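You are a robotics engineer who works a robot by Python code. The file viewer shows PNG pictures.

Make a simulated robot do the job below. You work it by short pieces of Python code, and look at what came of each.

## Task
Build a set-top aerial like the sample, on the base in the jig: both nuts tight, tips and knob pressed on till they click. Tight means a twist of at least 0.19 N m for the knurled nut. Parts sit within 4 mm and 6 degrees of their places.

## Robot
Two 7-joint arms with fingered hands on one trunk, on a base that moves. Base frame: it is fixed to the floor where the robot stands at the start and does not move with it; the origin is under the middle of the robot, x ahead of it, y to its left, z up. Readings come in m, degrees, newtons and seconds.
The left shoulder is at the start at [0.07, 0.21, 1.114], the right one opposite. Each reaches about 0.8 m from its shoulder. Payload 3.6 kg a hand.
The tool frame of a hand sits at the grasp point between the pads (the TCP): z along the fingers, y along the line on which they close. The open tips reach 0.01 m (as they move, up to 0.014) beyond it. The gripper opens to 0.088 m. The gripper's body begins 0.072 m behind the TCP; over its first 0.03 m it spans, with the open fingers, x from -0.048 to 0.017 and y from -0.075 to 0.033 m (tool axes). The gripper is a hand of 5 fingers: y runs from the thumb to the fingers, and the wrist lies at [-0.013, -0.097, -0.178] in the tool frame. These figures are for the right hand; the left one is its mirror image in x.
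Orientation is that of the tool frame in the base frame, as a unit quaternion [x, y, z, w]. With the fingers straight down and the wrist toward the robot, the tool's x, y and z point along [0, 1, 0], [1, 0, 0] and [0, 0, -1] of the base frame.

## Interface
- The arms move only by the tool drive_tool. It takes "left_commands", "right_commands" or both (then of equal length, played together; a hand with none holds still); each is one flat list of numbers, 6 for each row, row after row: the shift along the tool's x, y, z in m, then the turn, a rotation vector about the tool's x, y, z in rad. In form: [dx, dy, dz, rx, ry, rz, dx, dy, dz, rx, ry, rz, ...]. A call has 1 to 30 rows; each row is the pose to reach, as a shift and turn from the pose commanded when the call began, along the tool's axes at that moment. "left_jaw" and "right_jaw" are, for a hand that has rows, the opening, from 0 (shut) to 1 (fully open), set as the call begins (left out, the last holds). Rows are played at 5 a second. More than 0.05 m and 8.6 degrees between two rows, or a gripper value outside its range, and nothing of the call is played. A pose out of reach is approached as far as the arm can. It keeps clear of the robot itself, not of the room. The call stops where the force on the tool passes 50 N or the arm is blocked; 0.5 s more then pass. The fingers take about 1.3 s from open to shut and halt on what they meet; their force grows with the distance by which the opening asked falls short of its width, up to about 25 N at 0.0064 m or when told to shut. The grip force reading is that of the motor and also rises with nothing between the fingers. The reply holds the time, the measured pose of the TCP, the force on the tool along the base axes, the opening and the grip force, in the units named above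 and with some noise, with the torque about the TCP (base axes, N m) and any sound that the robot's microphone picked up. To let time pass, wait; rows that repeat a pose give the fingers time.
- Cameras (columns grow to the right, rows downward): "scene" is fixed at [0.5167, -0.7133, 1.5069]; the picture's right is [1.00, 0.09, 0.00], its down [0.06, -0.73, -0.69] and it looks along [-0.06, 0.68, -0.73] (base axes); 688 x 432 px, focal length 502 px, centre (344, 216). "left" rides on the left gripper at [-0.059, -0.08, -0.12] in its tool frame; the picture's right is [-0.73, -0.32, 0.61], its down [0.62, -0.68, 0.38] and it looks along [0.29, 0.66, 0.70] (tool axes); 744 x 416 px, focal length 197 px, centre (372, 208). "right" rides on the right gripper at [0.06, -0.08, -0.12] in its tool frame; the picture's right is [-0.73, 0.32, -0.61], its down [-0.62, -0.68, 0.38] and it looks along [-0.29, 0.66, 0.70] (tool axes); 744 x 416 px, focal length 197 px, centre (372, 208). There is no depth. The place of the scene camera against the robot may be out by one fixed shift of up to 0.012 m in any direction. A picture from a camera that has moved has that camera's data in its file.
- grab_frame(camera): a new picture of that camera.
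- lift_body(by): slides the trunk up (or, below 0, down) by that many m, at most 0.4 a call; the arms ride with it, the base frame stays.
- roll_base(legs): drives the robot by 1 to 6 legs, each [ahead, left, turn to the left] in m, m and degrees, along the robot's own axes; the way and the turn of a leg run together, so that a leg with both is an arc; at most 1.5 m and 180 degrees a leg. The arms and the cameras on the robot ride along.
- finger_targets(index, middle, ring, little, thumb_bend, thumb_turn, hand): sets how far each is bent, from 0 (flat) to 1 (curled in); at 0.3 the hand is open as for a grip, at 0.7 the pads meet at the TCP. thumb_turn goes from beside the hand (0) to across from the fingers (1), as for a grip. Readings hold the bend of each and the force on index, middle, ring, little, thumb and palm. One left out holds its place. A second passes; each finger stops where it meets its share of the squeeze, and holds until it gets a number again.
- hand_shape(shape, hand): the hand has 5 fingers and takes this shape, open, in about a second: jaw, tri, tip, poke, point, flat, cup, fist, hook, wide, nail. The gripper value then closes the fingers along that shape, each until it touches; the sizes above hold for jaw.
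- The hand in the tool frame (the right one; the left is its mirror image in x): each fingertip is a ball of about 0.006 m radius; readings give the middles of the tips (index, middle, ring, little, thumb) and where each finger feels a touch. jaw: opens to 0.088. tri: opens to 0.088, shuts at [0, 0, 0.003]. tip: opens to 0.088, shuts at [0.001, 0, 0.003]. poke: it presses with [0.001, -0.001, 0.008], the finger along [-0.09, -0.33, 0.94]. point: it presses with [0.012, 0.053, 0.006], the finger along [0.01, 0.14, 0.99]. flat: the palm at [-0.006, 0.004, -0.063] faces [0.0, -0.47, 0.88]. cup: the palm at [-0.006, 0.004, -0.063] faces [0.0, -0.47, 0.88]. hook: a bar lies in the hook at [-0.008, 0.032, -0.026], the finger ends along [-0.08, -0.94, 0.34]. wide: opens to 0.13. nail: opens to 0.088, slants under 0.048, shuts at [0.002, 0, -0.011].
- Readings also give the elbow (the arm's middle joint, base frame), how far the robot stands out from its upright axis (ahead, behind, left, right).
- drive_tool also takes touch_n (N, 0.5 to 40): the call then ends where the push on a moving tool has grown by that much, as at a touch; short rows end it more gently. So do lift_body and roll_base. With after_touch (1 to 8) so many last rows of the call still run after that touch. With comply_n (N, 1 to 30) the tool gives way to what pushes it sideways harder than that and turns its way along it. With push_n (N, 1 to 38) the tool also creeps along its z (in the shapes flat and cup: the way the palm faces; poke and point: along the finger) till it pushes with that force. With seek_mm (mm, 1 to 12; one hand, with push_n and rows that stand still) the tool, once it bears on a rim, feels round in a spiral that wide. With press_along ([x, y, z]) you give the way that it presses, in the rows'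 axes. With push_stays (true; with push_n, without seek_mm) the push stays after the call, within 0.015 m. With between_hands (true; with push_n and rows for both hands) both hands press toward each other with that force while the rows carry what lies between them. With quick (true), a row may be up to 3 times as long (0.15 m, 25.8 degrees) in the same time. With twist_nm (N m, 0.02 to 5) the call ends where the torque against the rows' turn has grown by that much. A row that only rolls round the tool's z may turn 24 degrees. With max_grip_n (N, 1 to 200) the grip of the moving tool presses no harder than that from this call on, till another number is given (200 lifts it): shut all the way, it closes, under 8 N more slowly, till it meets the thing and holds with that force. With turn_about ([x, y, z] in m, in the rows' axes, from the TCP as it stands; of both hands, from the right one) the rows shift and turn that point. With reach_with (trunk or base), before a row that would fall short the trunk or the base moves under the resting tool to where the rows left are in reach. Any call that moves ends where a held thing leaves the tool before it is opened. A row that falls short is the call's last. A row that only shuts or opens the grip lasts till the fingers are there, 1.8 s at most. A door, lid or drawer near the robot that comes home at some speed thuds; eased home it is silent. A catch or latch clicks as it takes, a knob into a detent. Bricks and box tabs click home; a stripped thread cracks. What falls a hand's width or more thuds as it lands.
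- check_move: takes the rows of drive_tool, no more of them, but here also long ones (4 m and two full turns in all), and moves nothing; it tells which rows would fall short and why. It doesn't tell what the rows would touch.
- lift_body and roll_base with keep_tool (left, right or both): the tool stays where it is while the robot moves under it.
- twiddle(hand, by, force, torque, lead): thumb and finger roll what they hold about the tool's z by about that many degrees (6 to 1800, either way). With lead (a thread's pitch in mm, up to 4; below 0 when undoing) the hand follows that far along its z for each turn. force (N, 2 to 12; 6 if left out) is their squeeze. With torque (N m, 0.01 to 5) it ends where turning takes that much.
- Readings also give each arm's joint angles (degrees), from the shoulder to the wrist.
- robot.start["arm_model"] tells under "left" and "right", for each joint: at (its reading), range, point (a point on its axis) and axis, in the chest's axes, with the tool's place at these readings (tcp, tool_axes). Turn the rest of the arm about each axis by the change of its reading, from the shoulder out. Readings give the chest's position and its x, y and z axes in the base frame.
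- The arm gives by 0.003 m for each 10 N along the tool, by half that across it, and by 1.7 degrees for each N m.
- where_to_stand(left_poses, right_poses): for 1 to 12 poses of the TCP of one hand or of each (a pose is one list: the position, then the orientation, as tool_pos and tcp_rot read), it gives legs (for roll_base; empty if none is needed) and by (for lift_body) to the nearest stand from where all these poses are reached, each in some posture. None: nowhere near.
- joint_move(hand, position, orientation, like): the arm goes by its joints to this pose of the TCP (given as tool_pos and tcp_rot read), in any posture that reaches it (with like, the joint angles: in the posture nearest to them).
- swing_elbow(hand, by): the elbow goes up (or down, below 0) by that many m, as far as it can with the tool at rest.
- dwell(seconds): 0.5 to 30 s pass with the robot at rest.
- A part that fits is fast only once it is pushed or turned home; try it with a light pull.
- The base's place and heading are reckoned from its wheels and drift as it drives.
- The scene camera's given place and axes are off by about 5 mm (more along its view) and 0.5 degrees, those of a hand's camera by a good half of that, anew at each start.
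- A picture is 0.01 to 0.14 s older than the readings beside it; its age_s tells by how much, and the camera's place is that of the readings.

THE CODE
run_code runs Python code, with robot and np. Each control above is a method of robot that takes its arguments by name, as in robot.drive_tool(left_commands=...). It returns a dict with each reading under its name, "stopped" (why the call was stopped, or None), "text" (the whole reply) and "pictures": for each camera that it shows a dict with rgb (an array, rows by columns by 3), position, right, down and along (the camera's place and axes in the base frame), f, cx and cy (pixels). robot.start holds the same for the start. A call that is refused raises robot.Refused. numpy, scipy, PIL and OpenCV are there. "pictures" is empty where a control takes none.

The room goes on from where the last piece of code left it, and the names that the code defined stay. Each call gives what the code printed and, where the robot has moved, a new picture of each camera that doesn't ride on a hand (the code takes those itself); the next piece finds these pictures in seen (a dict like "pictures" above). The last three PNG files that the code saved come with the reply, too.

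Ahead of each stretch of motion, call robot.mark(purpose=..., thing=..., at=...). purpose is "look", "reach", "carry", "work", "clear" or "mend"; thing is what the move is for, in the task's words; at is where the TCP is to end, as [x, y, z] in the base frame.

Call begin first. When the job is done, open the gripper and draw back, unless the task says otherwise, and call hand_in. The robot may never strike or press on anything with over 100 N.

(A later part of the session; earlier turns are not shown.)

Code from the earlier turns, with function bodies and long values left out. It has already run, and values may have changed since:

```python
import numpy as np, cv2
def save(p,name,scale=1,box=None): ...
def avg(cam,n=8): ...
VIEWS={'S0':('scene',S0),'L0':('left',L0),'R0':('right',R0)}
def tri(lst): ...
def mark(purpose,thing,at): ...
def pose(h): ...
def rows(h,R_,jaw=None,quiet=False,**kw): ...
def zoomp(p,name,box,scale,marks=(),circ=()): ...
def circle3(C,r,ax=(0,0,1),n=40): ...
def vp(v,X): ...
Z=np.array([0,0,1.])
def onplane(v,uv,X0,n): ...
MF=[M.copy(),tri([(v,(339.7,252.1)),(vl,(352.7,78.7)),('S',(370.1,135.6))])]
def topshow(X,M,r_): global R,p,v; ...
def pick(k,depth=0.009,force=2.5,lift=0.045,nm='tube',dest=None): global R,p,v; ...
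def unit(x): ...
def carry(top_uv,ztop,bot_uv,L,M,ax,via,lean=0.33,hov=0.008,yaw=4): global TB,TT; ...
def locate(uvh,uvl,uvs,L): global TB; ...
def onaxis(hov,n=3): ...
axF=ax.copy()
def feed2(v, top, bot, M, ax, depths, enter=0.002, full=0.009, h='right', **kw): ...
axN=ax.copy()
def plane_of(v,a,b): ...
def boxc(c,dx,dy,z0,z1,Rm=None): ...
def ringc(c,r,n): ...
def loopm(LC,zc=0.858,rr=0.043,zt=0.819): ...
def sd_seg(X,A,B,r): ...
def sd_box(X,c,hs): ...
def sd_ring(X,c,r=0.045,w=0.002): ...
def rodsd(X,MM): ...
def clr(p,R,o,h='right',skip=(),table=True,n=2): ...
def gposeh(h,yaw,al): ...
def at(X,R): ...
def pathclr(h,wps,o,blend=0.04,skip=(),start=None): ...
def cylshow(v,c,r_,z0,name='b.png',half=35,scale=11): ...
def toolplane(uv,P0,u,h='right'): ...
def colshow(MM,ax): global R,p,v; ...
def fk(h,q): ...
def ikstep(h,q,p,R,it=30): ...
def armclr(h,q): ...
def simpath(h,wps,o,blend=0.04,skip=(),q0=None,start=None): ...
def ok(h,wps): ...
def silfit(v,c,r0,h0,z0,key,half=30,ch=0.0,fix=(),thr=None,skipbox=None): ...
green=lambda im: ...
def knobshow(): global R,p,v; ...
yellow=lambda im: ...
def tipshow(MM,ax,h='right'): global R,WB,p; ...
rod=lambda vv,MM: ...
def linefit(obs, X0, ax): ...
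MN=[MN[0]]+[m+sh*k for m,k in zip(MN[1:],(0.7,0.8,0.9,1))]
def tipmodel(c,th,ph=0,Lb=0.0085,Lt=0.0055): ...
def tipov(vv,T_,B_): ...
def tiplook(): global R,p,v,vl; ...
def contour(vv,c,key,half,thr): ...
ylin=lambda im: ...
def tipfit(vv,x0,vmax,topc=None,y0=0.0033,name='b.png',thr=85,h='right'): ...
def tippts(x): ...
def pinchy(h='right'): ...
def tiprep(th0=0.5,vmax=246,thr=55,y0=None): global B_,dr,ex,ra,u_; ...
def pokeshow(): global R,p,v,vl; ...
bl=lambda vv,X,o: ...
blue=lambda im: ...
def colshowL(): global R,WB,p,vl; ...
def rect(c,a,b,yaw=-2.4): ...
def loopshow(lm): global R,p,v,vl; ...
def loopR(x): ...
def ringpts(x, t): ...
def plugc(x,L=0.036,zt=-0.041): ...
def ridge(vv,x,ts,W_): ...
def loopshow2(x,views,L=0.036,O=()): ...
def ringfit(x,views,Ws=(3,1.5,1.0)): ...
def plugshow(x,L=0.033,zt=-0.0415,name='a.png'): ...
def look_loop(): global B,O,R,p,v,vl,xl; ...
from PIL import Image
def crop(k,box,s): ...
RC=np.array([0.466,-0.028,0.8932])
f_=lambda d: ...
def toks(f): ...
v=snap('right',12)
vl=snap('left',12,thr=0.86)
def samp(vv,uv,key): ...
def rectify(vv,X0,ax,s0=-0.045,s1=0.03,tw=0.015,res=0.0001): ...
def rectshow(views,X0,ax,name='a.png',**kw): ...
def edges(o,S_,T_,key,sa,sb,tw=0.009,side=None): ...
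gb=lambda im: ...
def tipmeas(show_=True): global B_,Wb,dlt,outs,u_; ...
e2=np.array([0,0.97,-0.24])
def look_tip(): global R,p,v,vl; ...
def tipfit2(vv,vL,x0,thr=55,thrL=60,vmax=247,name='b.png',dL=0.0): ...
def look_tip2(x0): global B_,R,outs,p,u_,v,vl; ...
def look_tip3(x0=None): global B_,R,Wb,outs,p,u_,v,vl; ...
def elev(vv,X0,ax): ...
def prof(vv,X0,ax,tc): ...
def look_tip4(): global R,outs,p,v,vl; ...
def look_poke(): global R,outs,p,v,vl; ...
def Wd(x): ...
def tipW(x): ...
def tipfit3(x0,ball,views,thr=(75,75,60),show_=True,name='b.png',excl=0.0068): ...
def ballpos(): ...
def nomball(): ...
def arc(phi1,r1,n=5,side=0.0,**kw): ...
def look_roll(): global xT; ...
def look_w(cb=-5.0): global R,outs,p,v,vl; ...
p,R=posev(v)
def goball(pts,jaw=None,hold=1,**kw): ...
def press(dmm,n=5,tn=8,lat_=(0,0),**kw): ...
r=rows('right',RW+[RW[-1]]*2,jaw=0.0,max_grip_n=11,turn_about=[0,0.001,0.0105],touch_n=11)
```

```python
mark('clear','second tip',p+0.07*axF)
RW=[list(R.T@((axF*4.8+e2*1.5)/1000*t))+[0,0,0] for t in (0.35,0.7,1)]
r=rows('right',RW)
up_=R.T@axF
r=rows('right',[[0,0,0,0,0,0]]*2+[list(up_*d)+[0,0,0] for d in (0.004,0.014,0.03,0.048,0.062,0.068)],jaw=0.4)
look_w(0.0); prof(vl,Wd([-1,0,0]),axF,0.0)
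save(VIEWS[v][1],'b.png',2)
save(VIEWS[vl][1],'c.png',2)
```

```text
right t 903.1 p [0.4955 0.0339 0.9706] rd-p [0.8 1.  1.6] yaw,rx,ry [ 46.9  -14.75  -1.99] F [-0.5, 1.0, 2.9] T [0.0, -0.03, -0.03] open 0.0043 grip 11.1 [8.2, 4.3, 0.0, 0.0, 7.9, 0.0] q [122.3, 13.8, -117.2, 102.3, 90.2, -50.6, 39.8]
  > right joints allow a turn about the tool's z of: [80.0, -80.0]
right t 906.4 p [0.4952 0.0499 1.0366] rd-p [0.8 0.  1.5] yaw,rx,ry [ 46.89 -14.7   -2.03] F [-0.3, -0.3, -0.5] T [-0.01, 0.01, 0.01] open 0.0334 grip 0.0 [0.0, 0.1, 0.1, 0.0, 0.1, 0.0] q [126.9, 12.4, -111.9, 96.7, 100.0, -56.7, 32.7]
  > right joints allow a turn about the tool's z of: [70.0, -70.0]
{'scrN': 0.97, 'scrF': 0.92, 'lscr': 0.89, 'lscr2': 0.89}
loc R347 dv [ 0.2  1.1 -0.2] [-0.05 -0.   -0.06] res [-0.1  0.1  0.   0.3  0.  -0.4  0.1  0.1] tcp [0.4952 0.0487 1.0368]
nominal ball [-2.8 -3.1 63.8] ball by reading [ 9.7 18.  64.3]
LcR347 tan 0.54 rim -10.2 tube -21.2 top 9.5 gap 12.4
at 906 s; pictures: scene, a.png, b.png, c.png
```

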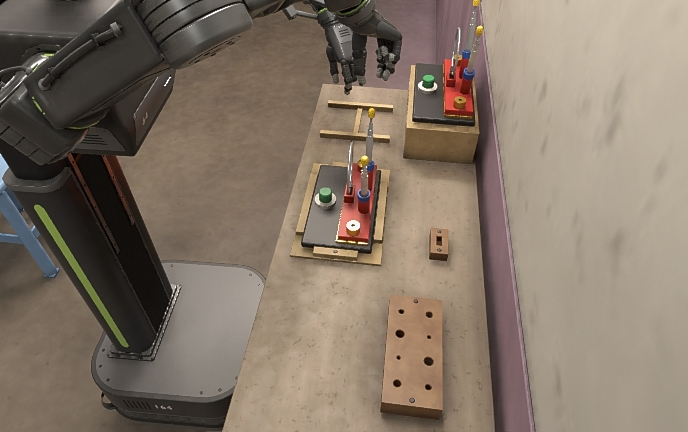

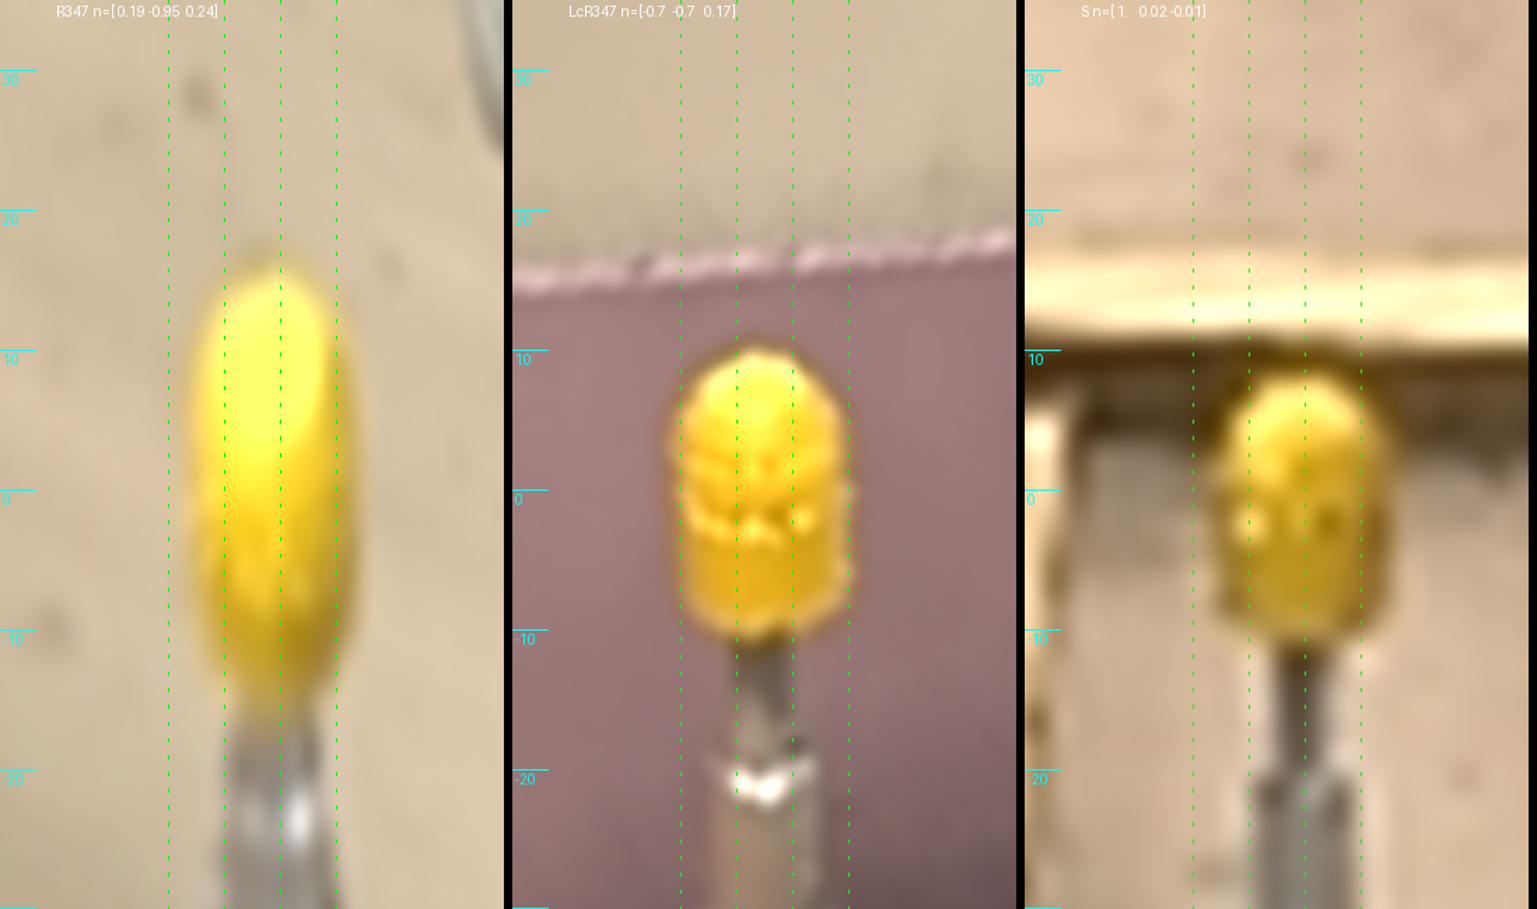

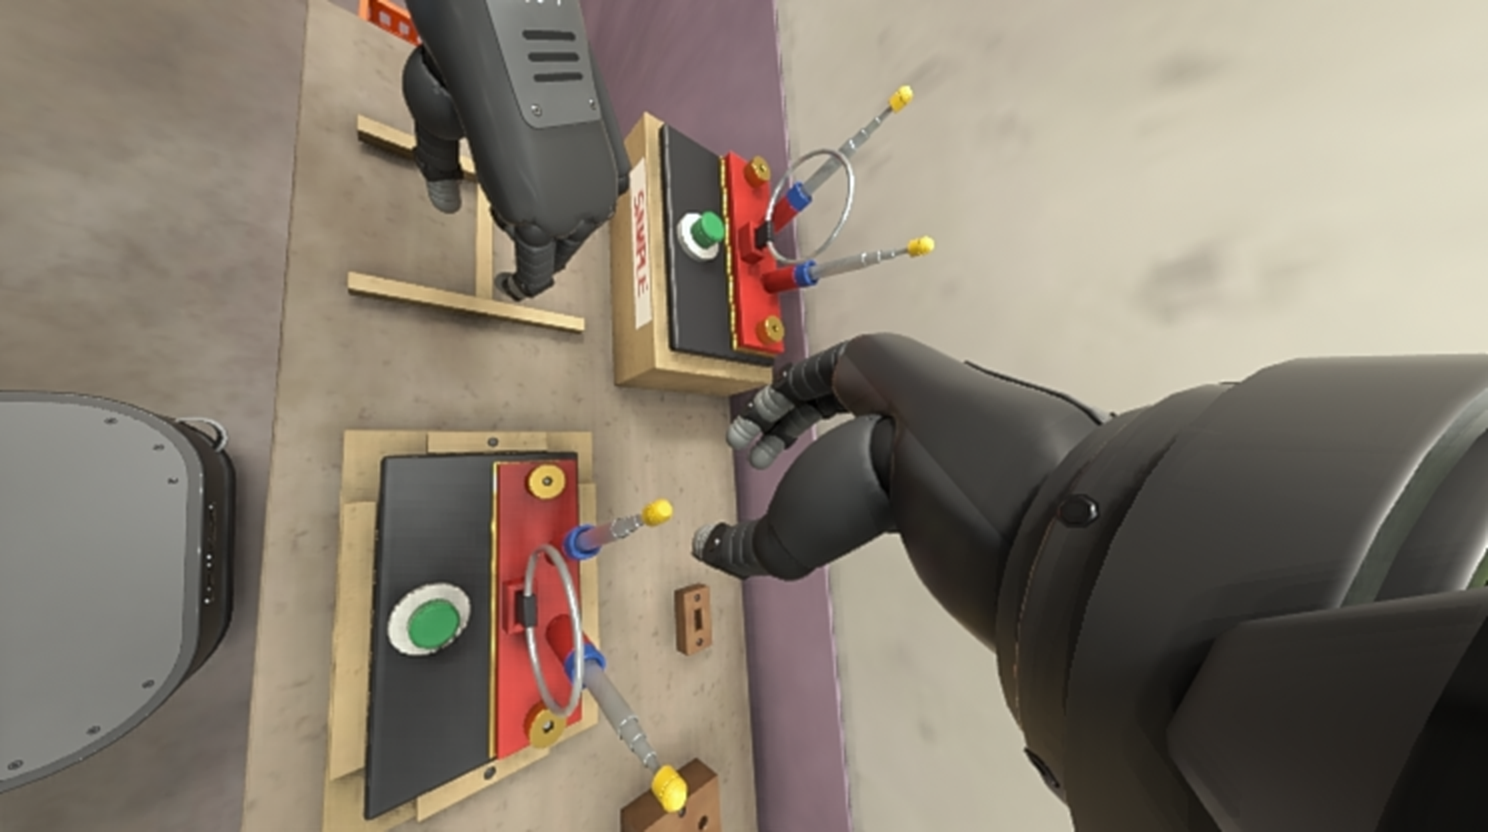

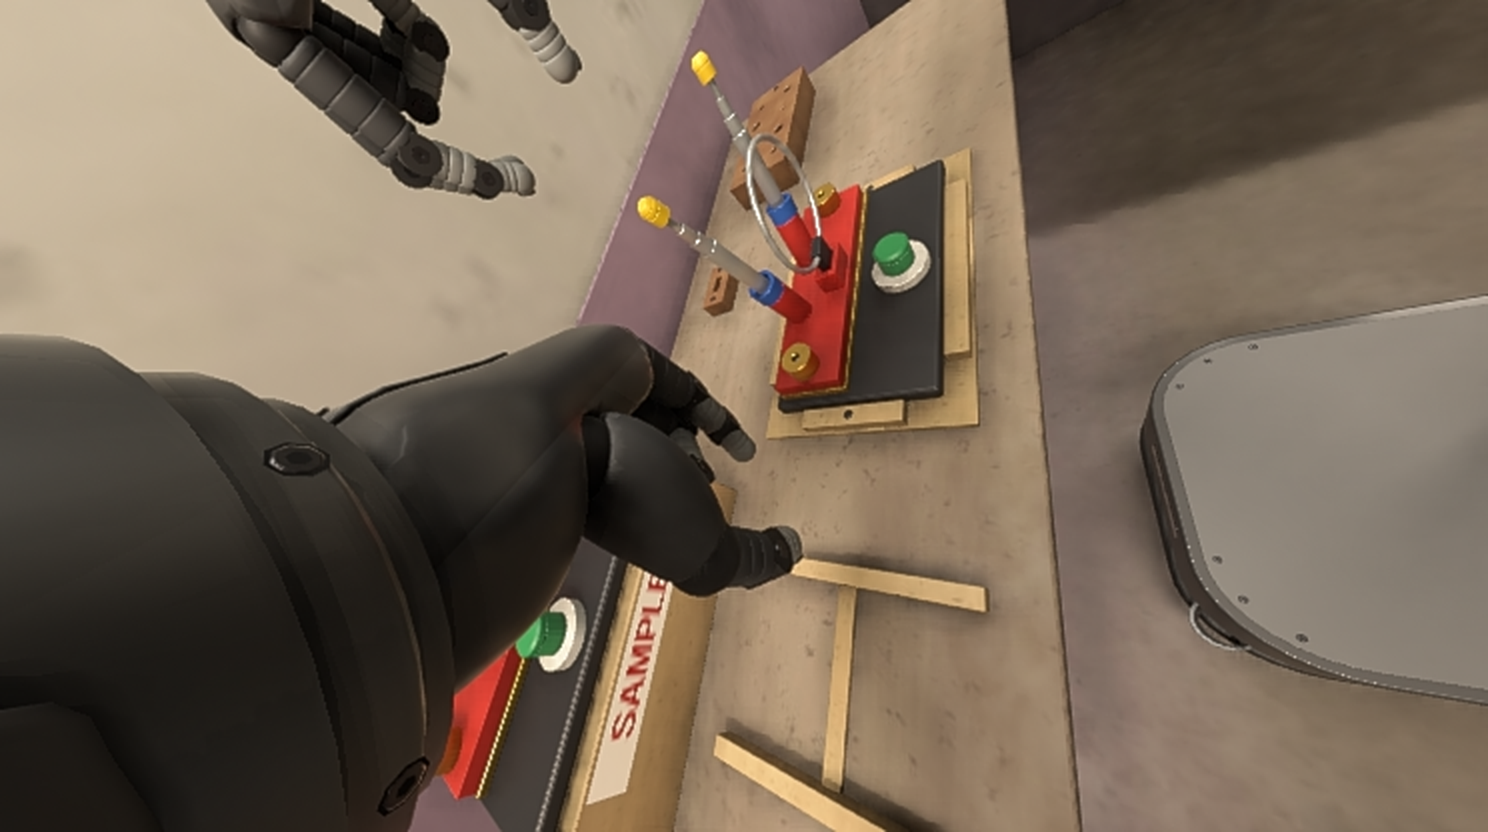

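```python
a=crop(v,(320,30,480,190),6); b=crop(v,(180,215,360,415),5)
W=Image.new('RGB',(a.width+b.width,1000)); W.paste(a,(0,0)); W.paste(b,(a.width,0)); W.save('a.png')
a=crop(vl,(310,15,490,215),5); b=crop('R306',(310,0,510,200),5)
W=Image.new('RGB',(a.width+b.width,1000)); W.paste(a,(0,0)); W.paste(b,(a.width,0)); W.save('b.png')
outs=rectshow([v,vl,'S'],MN[4],axN,name='c.png',s0=-0.05,s1=0.02)
for vv in [v,vl]: prof(vv,MN[4],axN,0.0)
```

```text
R347 tan 0.68 rim -11.0 tube -22.0 top 10.3 gap 12.8
LcR347 tan 0.03 rim -8.0 tube -19.8 top 7.5 gap 11.9
at 906 s; pictures: a.png, b.png, c.png
```

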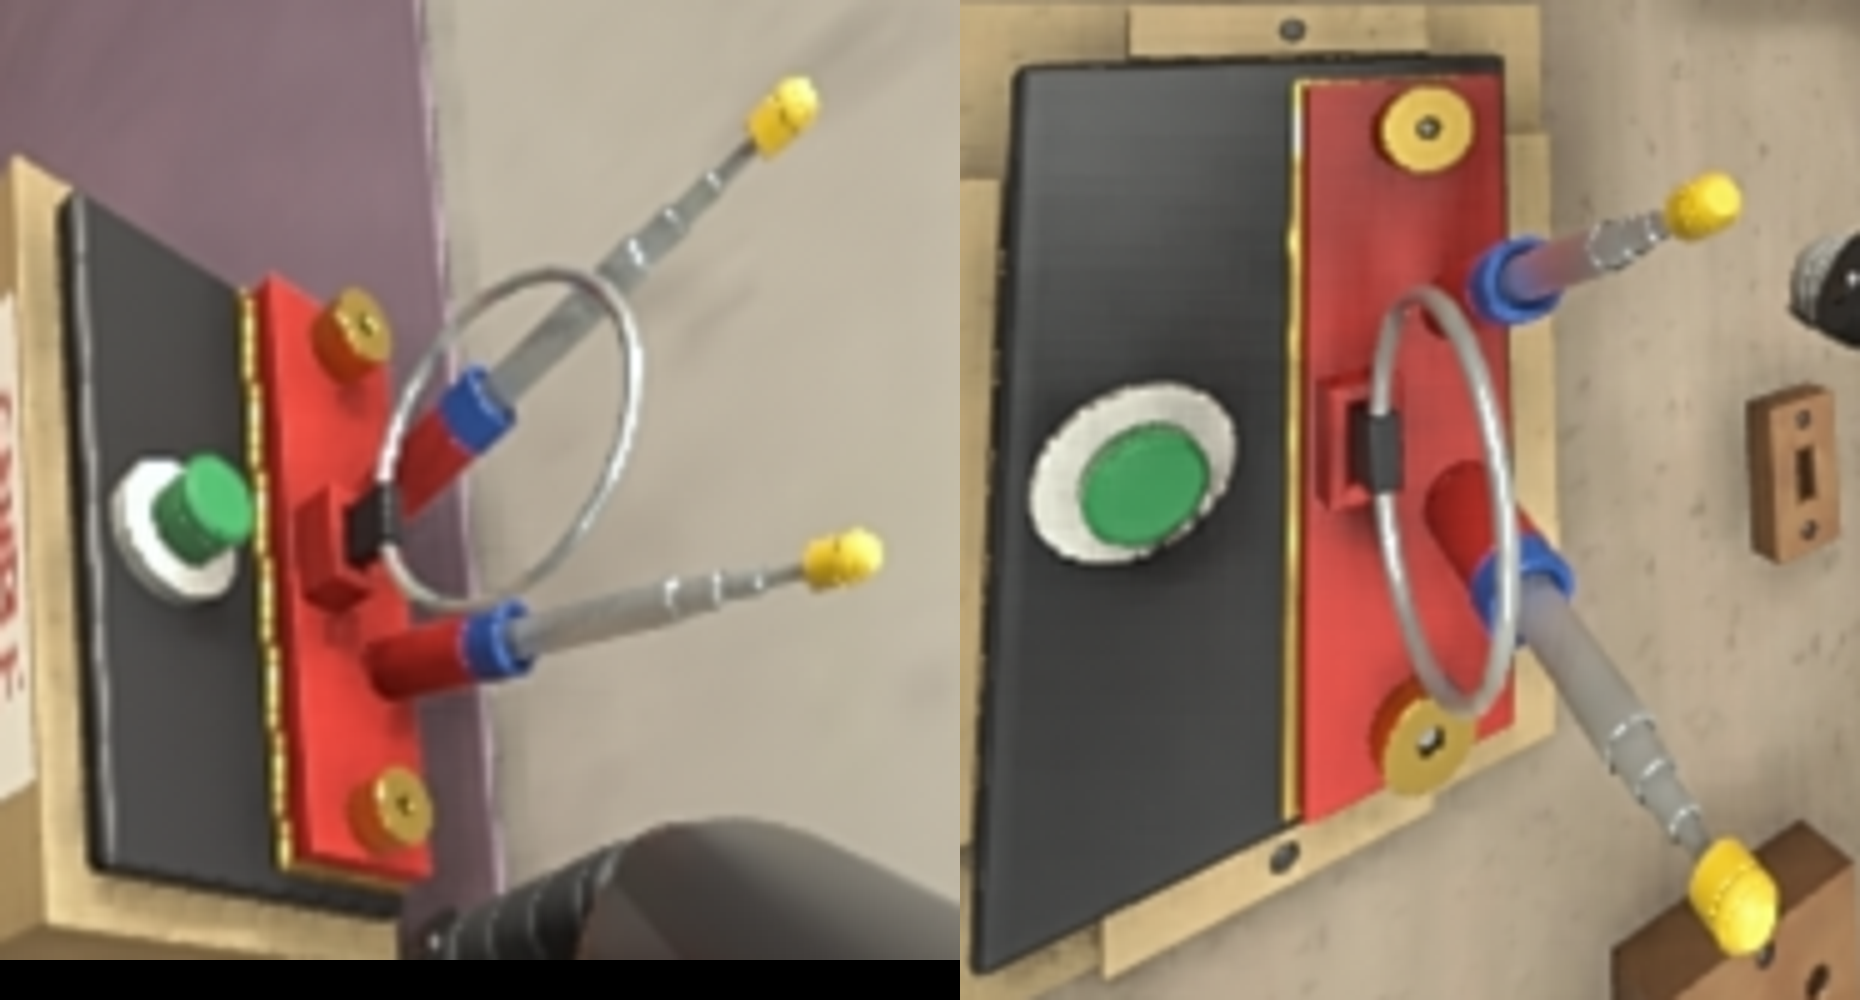

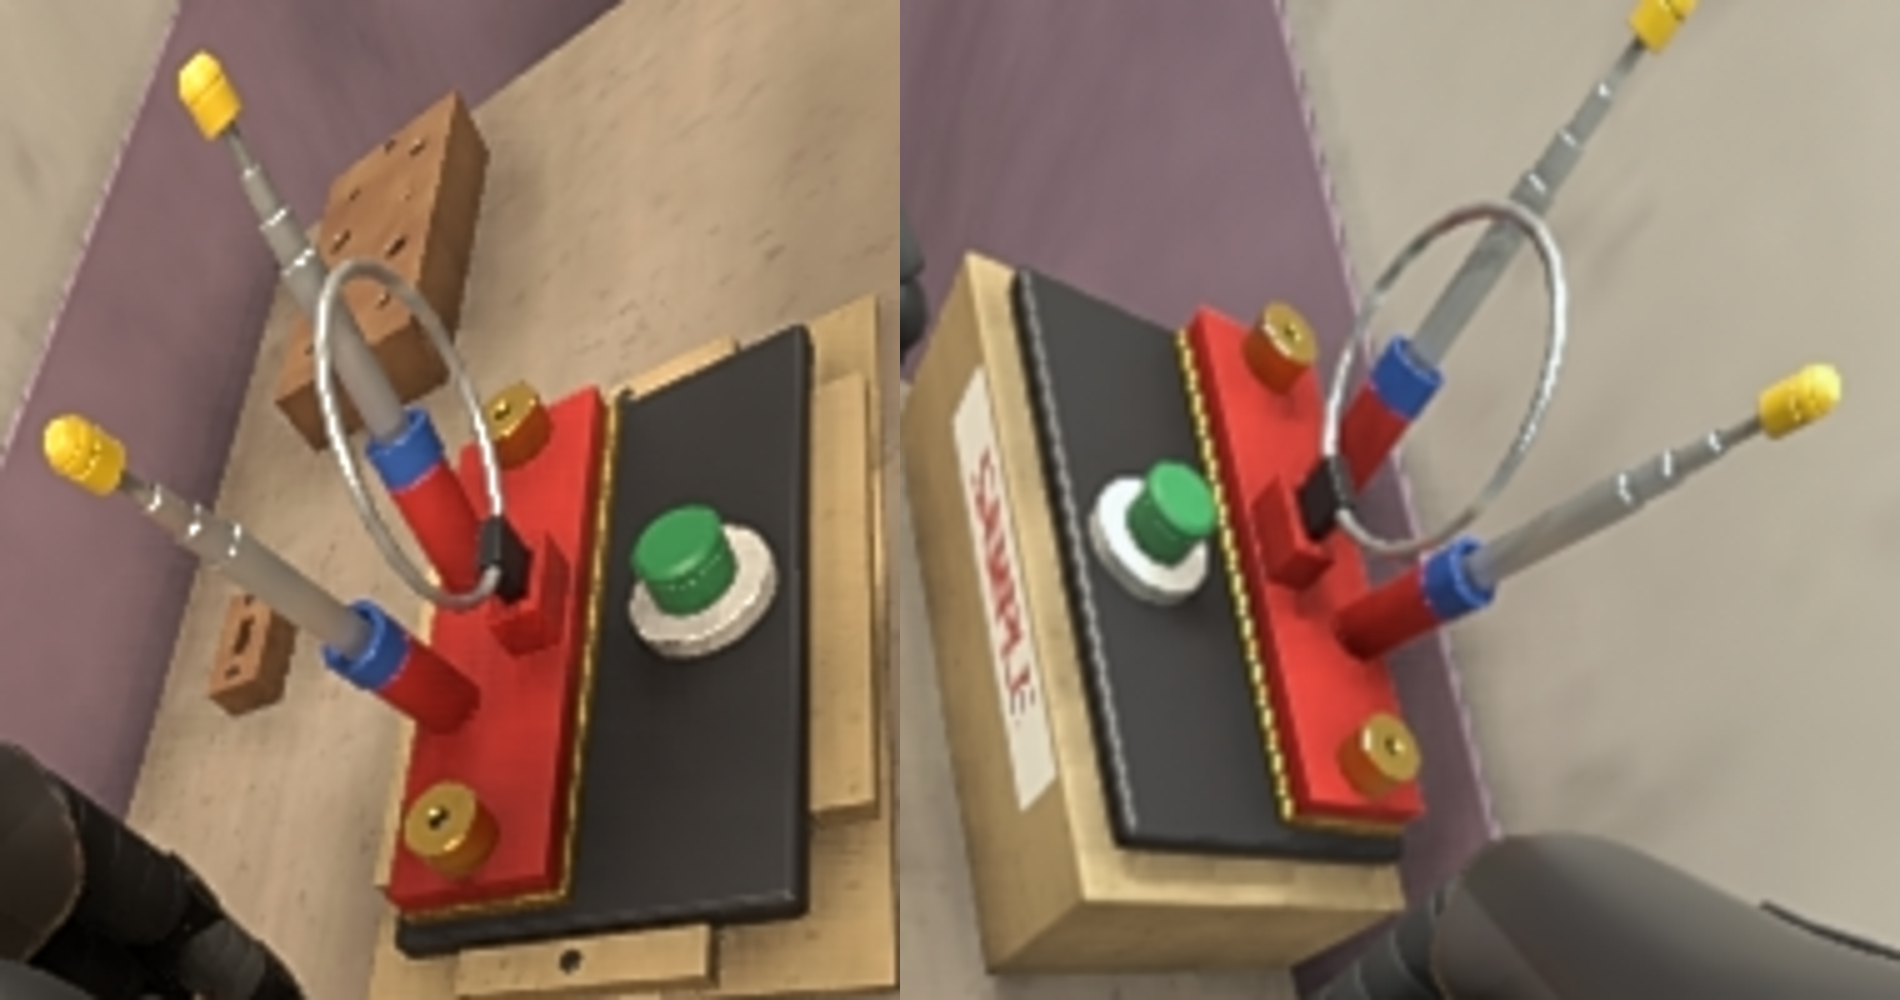

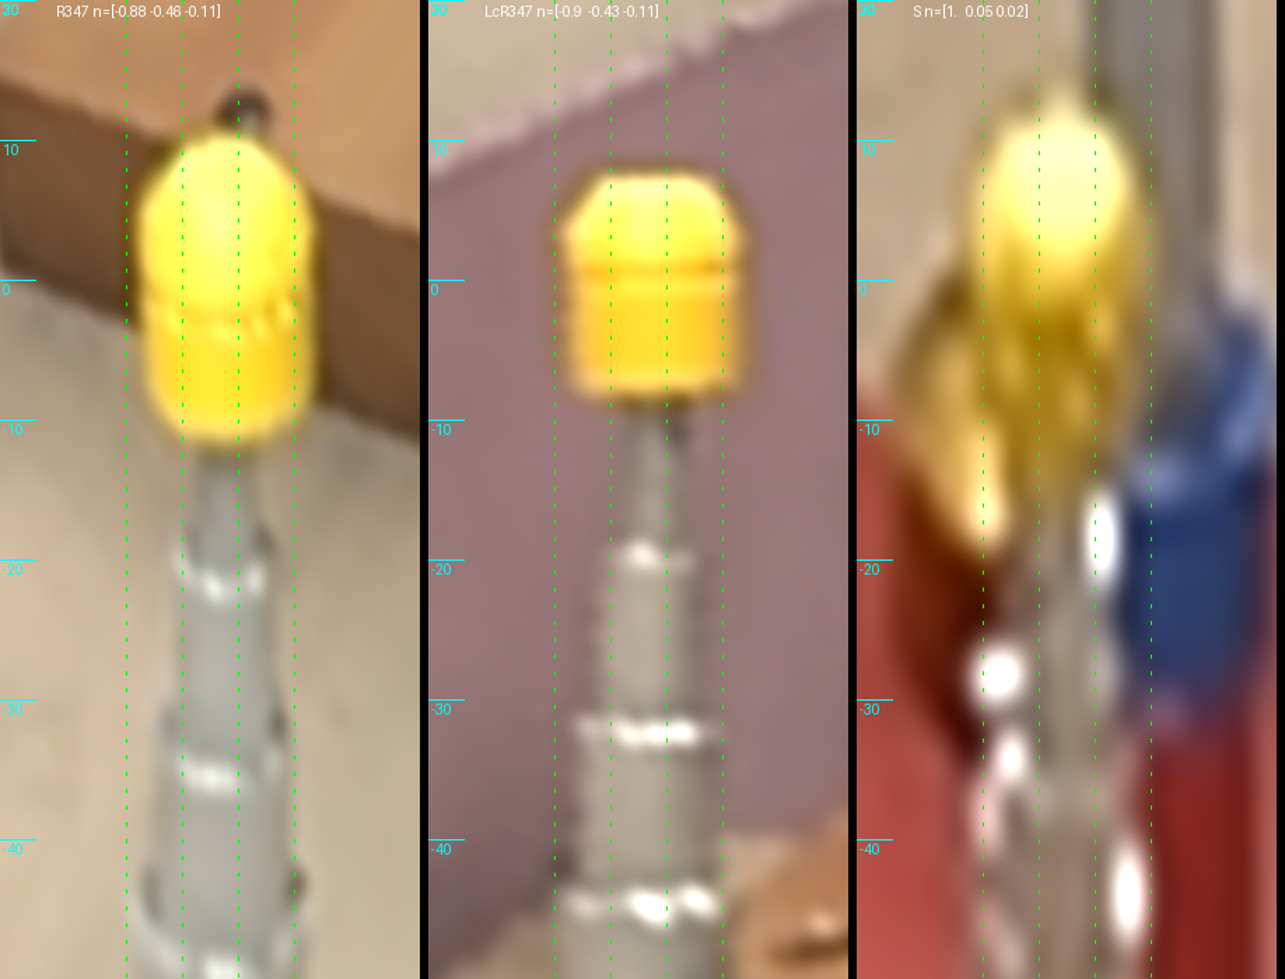

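```python
sK=tri([('R347',(355.83,112.83)),('R306',(366,99.4)),('L4',(310,153)),('L5',(242.5,103.75))])
sN=tri([('R347',(387.2,164.17)),('R306',(408.2,149)),('L4',(347,66.25))])
sF=tri([('R347',(380.7,84.17)),('R306',(387.4,65.6)),('L5',(60+560/4,562/4))])
mK=tri([('R347',(216.6,312)),(vl,(445,123))])
mF=tri([('R347',(273.4,240.6)),(vl,(398.2,178.9))]); mN=tri([('R347',(273.6,363.5)),(vl,(411.4,96.6))])
print('sample',np.round([sK,sN,sF],4)); print('mine',np.round([mK,mN,mF],4))
def rel(K_,N_,F_):
    c=(N_+F_)/2; ey=unit((F_-N_)*[1,1,0]); ex_=np.array([ey[1],-ey[0],0]); M=np.array([ex_,ey,[0,0,1]]); return c,M
cs,Ms=rel(sK,sN,sF); cm,Mm=rel(mK,mN,mF)
print('knob rel nuts: sample',np.round(Ms@(sK-cs)*1000,1),'mine',np.round(Mm@(mK-cm)*1000,1), 'nut spacing',np.linalg.norm(sF-sN),np.linalg.norm(mF-mN))
toS=lambda X: cs+((np.asarray(X)-cm)@Mm.T)@Ms
def model():
    L_=[]
    for MM_,ax in ((MF,axF),(MN,axN)):
        for P_,r_ in ((MM_[1],0.006),(MM_[2],0.0047),(MM_[3],0.0034),(MM_[4]-0.008*ax,0.006),(MM_[4]+0.007*ax,0.0035),(MM_[0],0.0105),(MM_[0]+0.012*ax,0.0105)): L_.append(circle3(P_,r_,ax))
    L_.append(circle3(RC,0.045,unit(np.array([1,-0.02,0])))); L_.append(circle3(mK,0.0125,Z))
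    return L_
zoomp(VIEWS['R347'][1],'a.png',(320,30,480,190),6,[],[vp('R347',toS(c)) for c in model()])
zoomp(VIEWS['L4'][1],'c.png',(170,30,370,200),5,[],[vp('L4',toS(c)) for c in model()])
zoomp(VIEWS[vl][1],'b.png',(310,15,490,215),5,[],[vp(vl,c) for c in model()])
```

```text
sample [[0.6113 0.2648 0.9066]
 [0.6735 0.1792 0.9131]
 [0.6797 0.3484 0.913 ]]
mine [[ 0.4182 -0.0237  0.8295]
 [ 0.4783 -0.1135  0.8338]
 [ 0.4867  0.0563  0.833 ]]
knob rel nuts: sample [-65.2  -1.4  -6.4] mine [-64.5   1.7  -3.9] nut spacing 0.16928912943448246 0.17000023652470575
at 906 s; pictures: a.png, c.png, b.png
```

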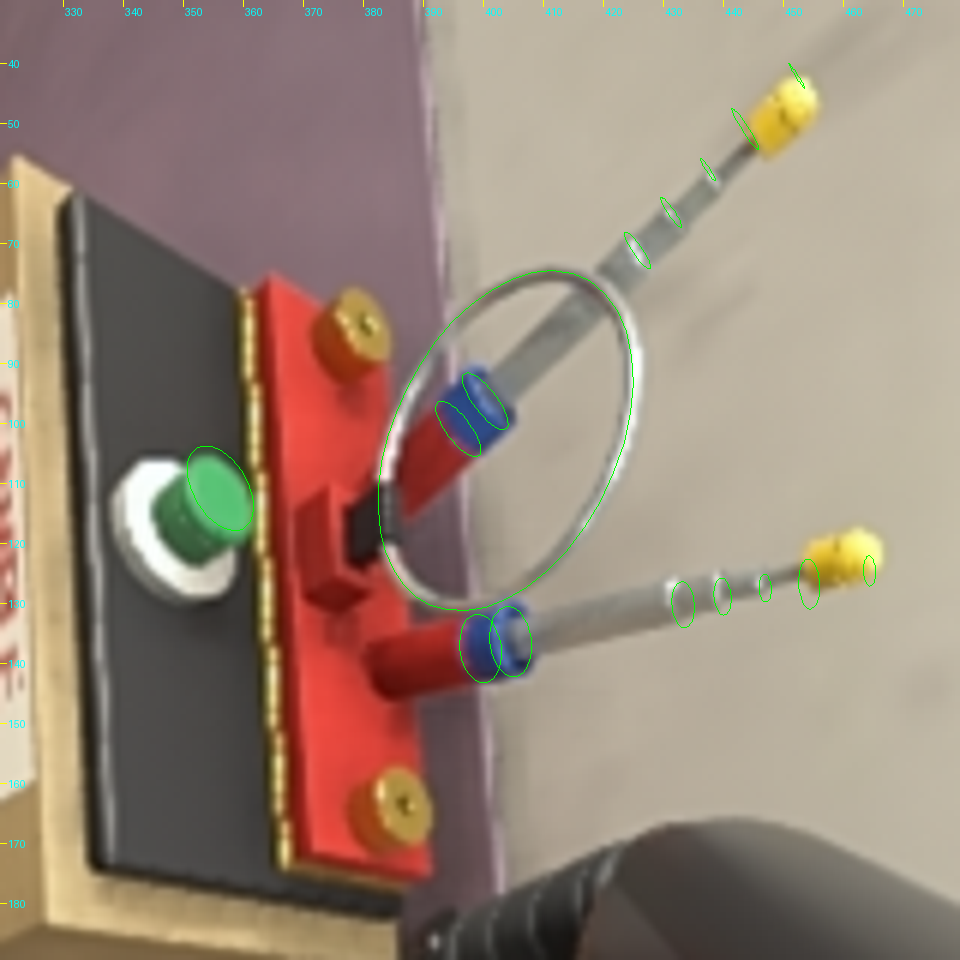

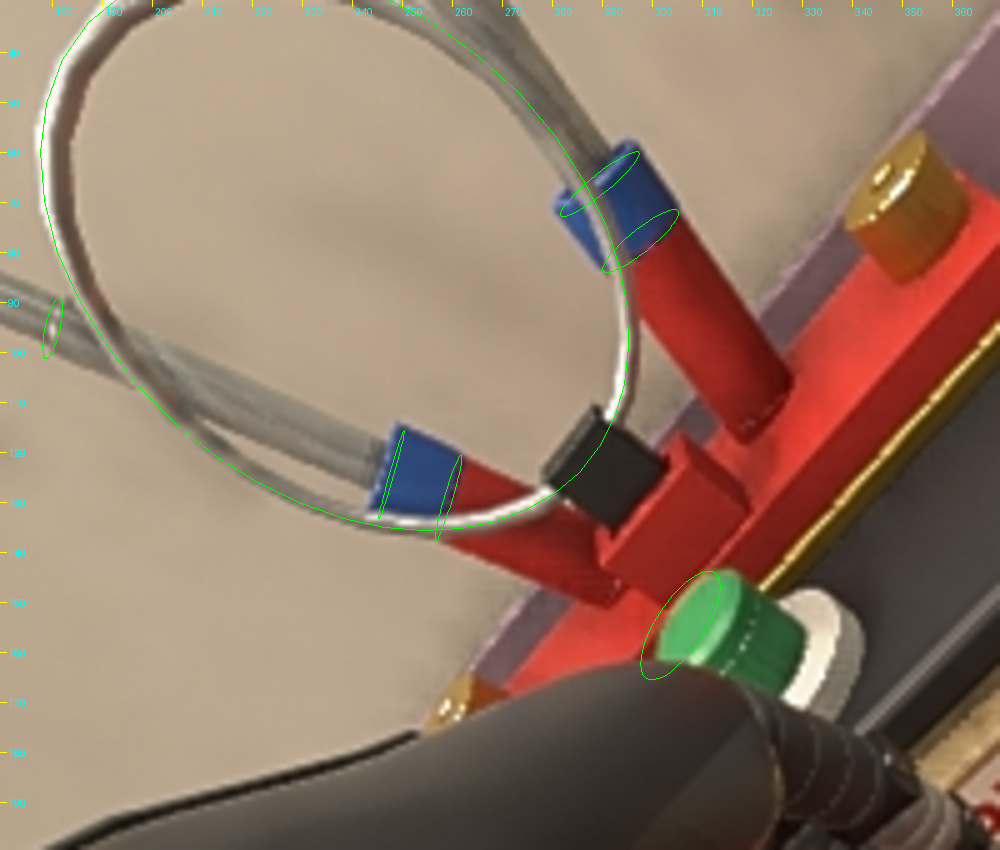

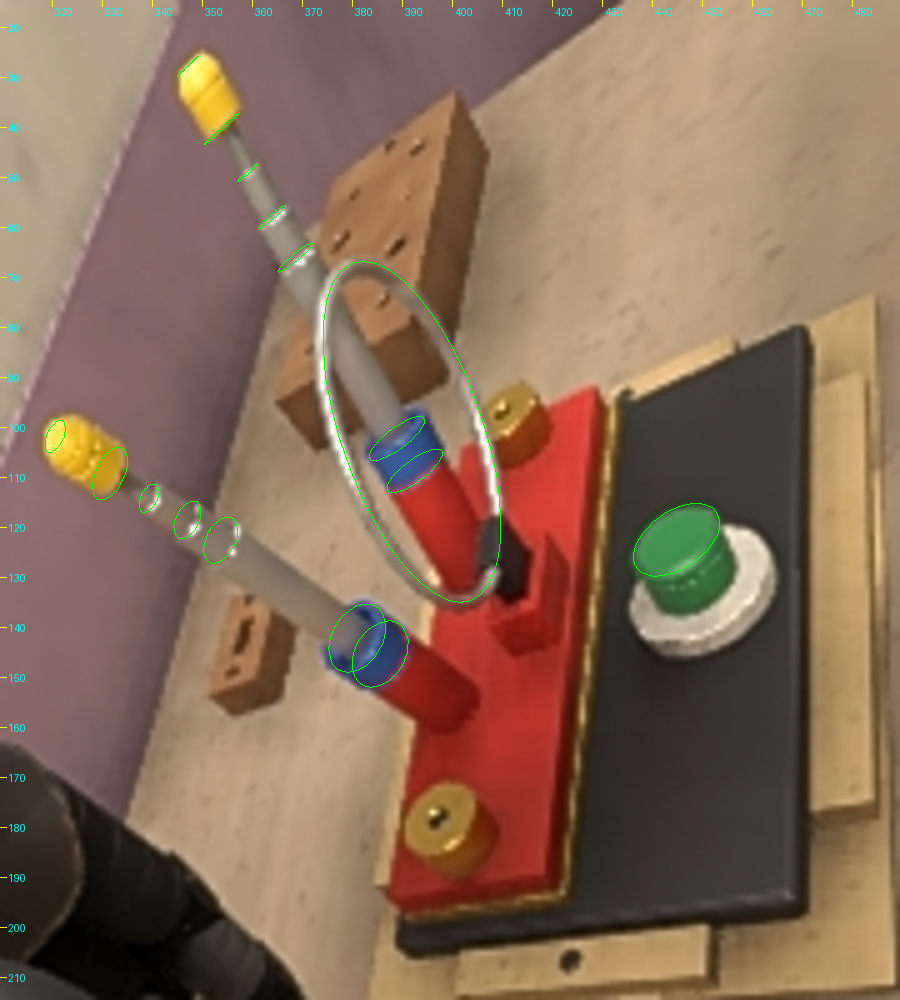

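```python
print(list(VIEWS.keys())[-60:])
print(pose('right'), pose('left'))
```

```text
['SR318', 'R319', 'LcR319', 'SR319', 'R320', 'LcR320', 'R321', 'LcR321', 'R322', 'LcR322', 'R323', 'LcR323', 'R324', 'LcR324', 'R325', 'LcR325', 'R326', 'LcR326', 'R327', 'LcR327', 'R328', 'LcR328', 'R329', 'LcR329', 'R330', 'LcR330', 'R331', 'LcR331', 'R332', 'LcR332', 'R333', 'LcR333', 'R334', 'LcR334', 'R335', 'LcR335', 'R336', 'LcR336', 'R337', 'LcR337', 'R338', 'LcR338', 'R339', 'LcR339', 'R340', 'LcR340', 'R341', 'LcR341', 'R342', 'LcR342', 'R343', 'LcR343', 'R344', 'LcR344', 'R345', 'LcR345', 'R346', 'LcR346', 'R347', 'LcR347']
(array([0.4952, 0.0499, 1.0366]), array([[-0.7234,  0.6896,  0.0343],
       [ 0.6611,  0.7061, -0.2537],
       [-0.1992, -0.1609, -0.9667]])) (array([0.4308, 0.1837, 0.9316]), array([[ 0.8212,  0.5707, -0.0006],
       [ 0.5707, -0.8212,  0.0007],
       [-0.0001, -0.0009, -1.    ]]))
at 906 s; pictures: none, as the robot has not moved
```

```python
VIEWS['Lz']=('left',avg('left',8)); VIEWS['Rz']=('right',avg('right',8)); VIEWS['Sz']=('scene',avg('scene',8))
save(VIEWS['Lz'][1],'a.png',2); save(VIEWS['Rz'][1],'b.png',2); save(VIEWS['Sz'][1],'c.png',2)
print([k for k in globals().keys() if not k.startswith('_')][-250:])
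```

```text
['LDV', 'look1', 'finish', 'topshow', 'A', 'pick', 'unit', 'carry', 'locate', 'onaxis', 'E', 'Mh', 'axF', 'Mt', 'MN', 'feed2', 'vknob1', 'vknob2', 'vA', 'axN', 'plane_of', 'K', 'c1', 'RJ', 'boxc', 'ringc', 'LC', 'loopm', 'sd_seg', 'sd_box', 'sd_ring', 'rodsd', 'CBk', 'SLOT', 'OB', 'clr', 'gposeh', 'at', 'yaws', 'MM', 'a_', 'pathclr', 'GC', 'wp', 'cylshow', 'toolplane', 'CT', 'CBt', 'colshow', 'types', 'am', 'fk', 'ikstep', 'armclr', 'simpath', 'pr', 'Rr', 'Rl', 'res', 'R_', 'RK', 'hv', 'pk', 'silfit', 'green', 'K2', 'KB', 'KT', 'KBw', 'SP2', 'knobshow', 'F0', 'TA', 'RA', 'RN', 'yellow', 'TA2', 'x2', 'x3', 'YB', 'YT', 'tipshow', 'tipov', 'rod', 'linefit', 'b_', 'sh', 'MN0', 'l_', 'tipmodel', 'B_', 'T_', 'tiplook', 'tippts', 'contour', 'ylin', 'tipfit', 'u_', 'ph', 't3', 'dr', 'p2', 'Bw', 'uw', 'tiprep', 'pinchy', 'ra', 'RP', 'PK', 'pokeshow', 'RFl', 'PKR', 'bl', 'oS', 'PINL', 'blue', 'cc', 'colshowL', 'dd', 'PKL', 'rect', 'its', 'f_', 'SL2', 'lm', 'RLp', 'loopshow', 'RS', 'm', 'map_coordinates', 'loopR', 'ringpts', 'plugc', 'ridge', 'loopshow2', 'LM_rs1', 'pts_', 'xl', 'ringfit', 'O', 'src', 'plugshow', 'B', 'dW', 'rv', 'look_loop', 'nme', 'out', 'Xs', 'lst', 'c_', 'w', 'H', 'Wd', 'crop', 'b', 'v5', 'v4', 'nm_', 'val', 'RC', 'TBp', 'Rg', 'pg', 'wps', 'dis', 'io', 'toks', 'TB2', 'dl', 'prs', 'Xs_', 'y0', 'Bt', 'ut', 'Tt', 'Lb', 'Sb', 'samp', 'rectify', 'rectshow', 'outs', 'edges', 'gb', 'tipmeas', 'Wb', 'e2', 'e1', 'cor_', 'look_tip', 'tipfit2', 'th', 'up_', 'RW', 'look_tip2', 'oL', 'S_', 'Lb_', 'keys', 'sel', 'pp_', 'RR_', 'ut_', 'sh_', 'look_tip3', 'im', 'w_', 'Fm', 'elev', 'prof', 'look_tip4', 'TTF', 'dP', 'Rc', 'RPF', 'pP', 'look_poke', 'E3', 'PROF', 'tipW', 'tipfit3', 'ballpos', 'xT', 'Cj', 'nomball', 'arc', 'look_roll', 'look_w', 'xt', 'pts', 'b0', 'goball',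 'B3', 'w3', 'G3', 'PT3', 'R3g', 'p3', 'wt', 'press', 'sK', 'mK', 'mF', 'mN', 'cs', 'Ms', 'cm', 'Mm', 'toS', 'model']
at 906 s; pictures: a.png, b.png, c.png
```

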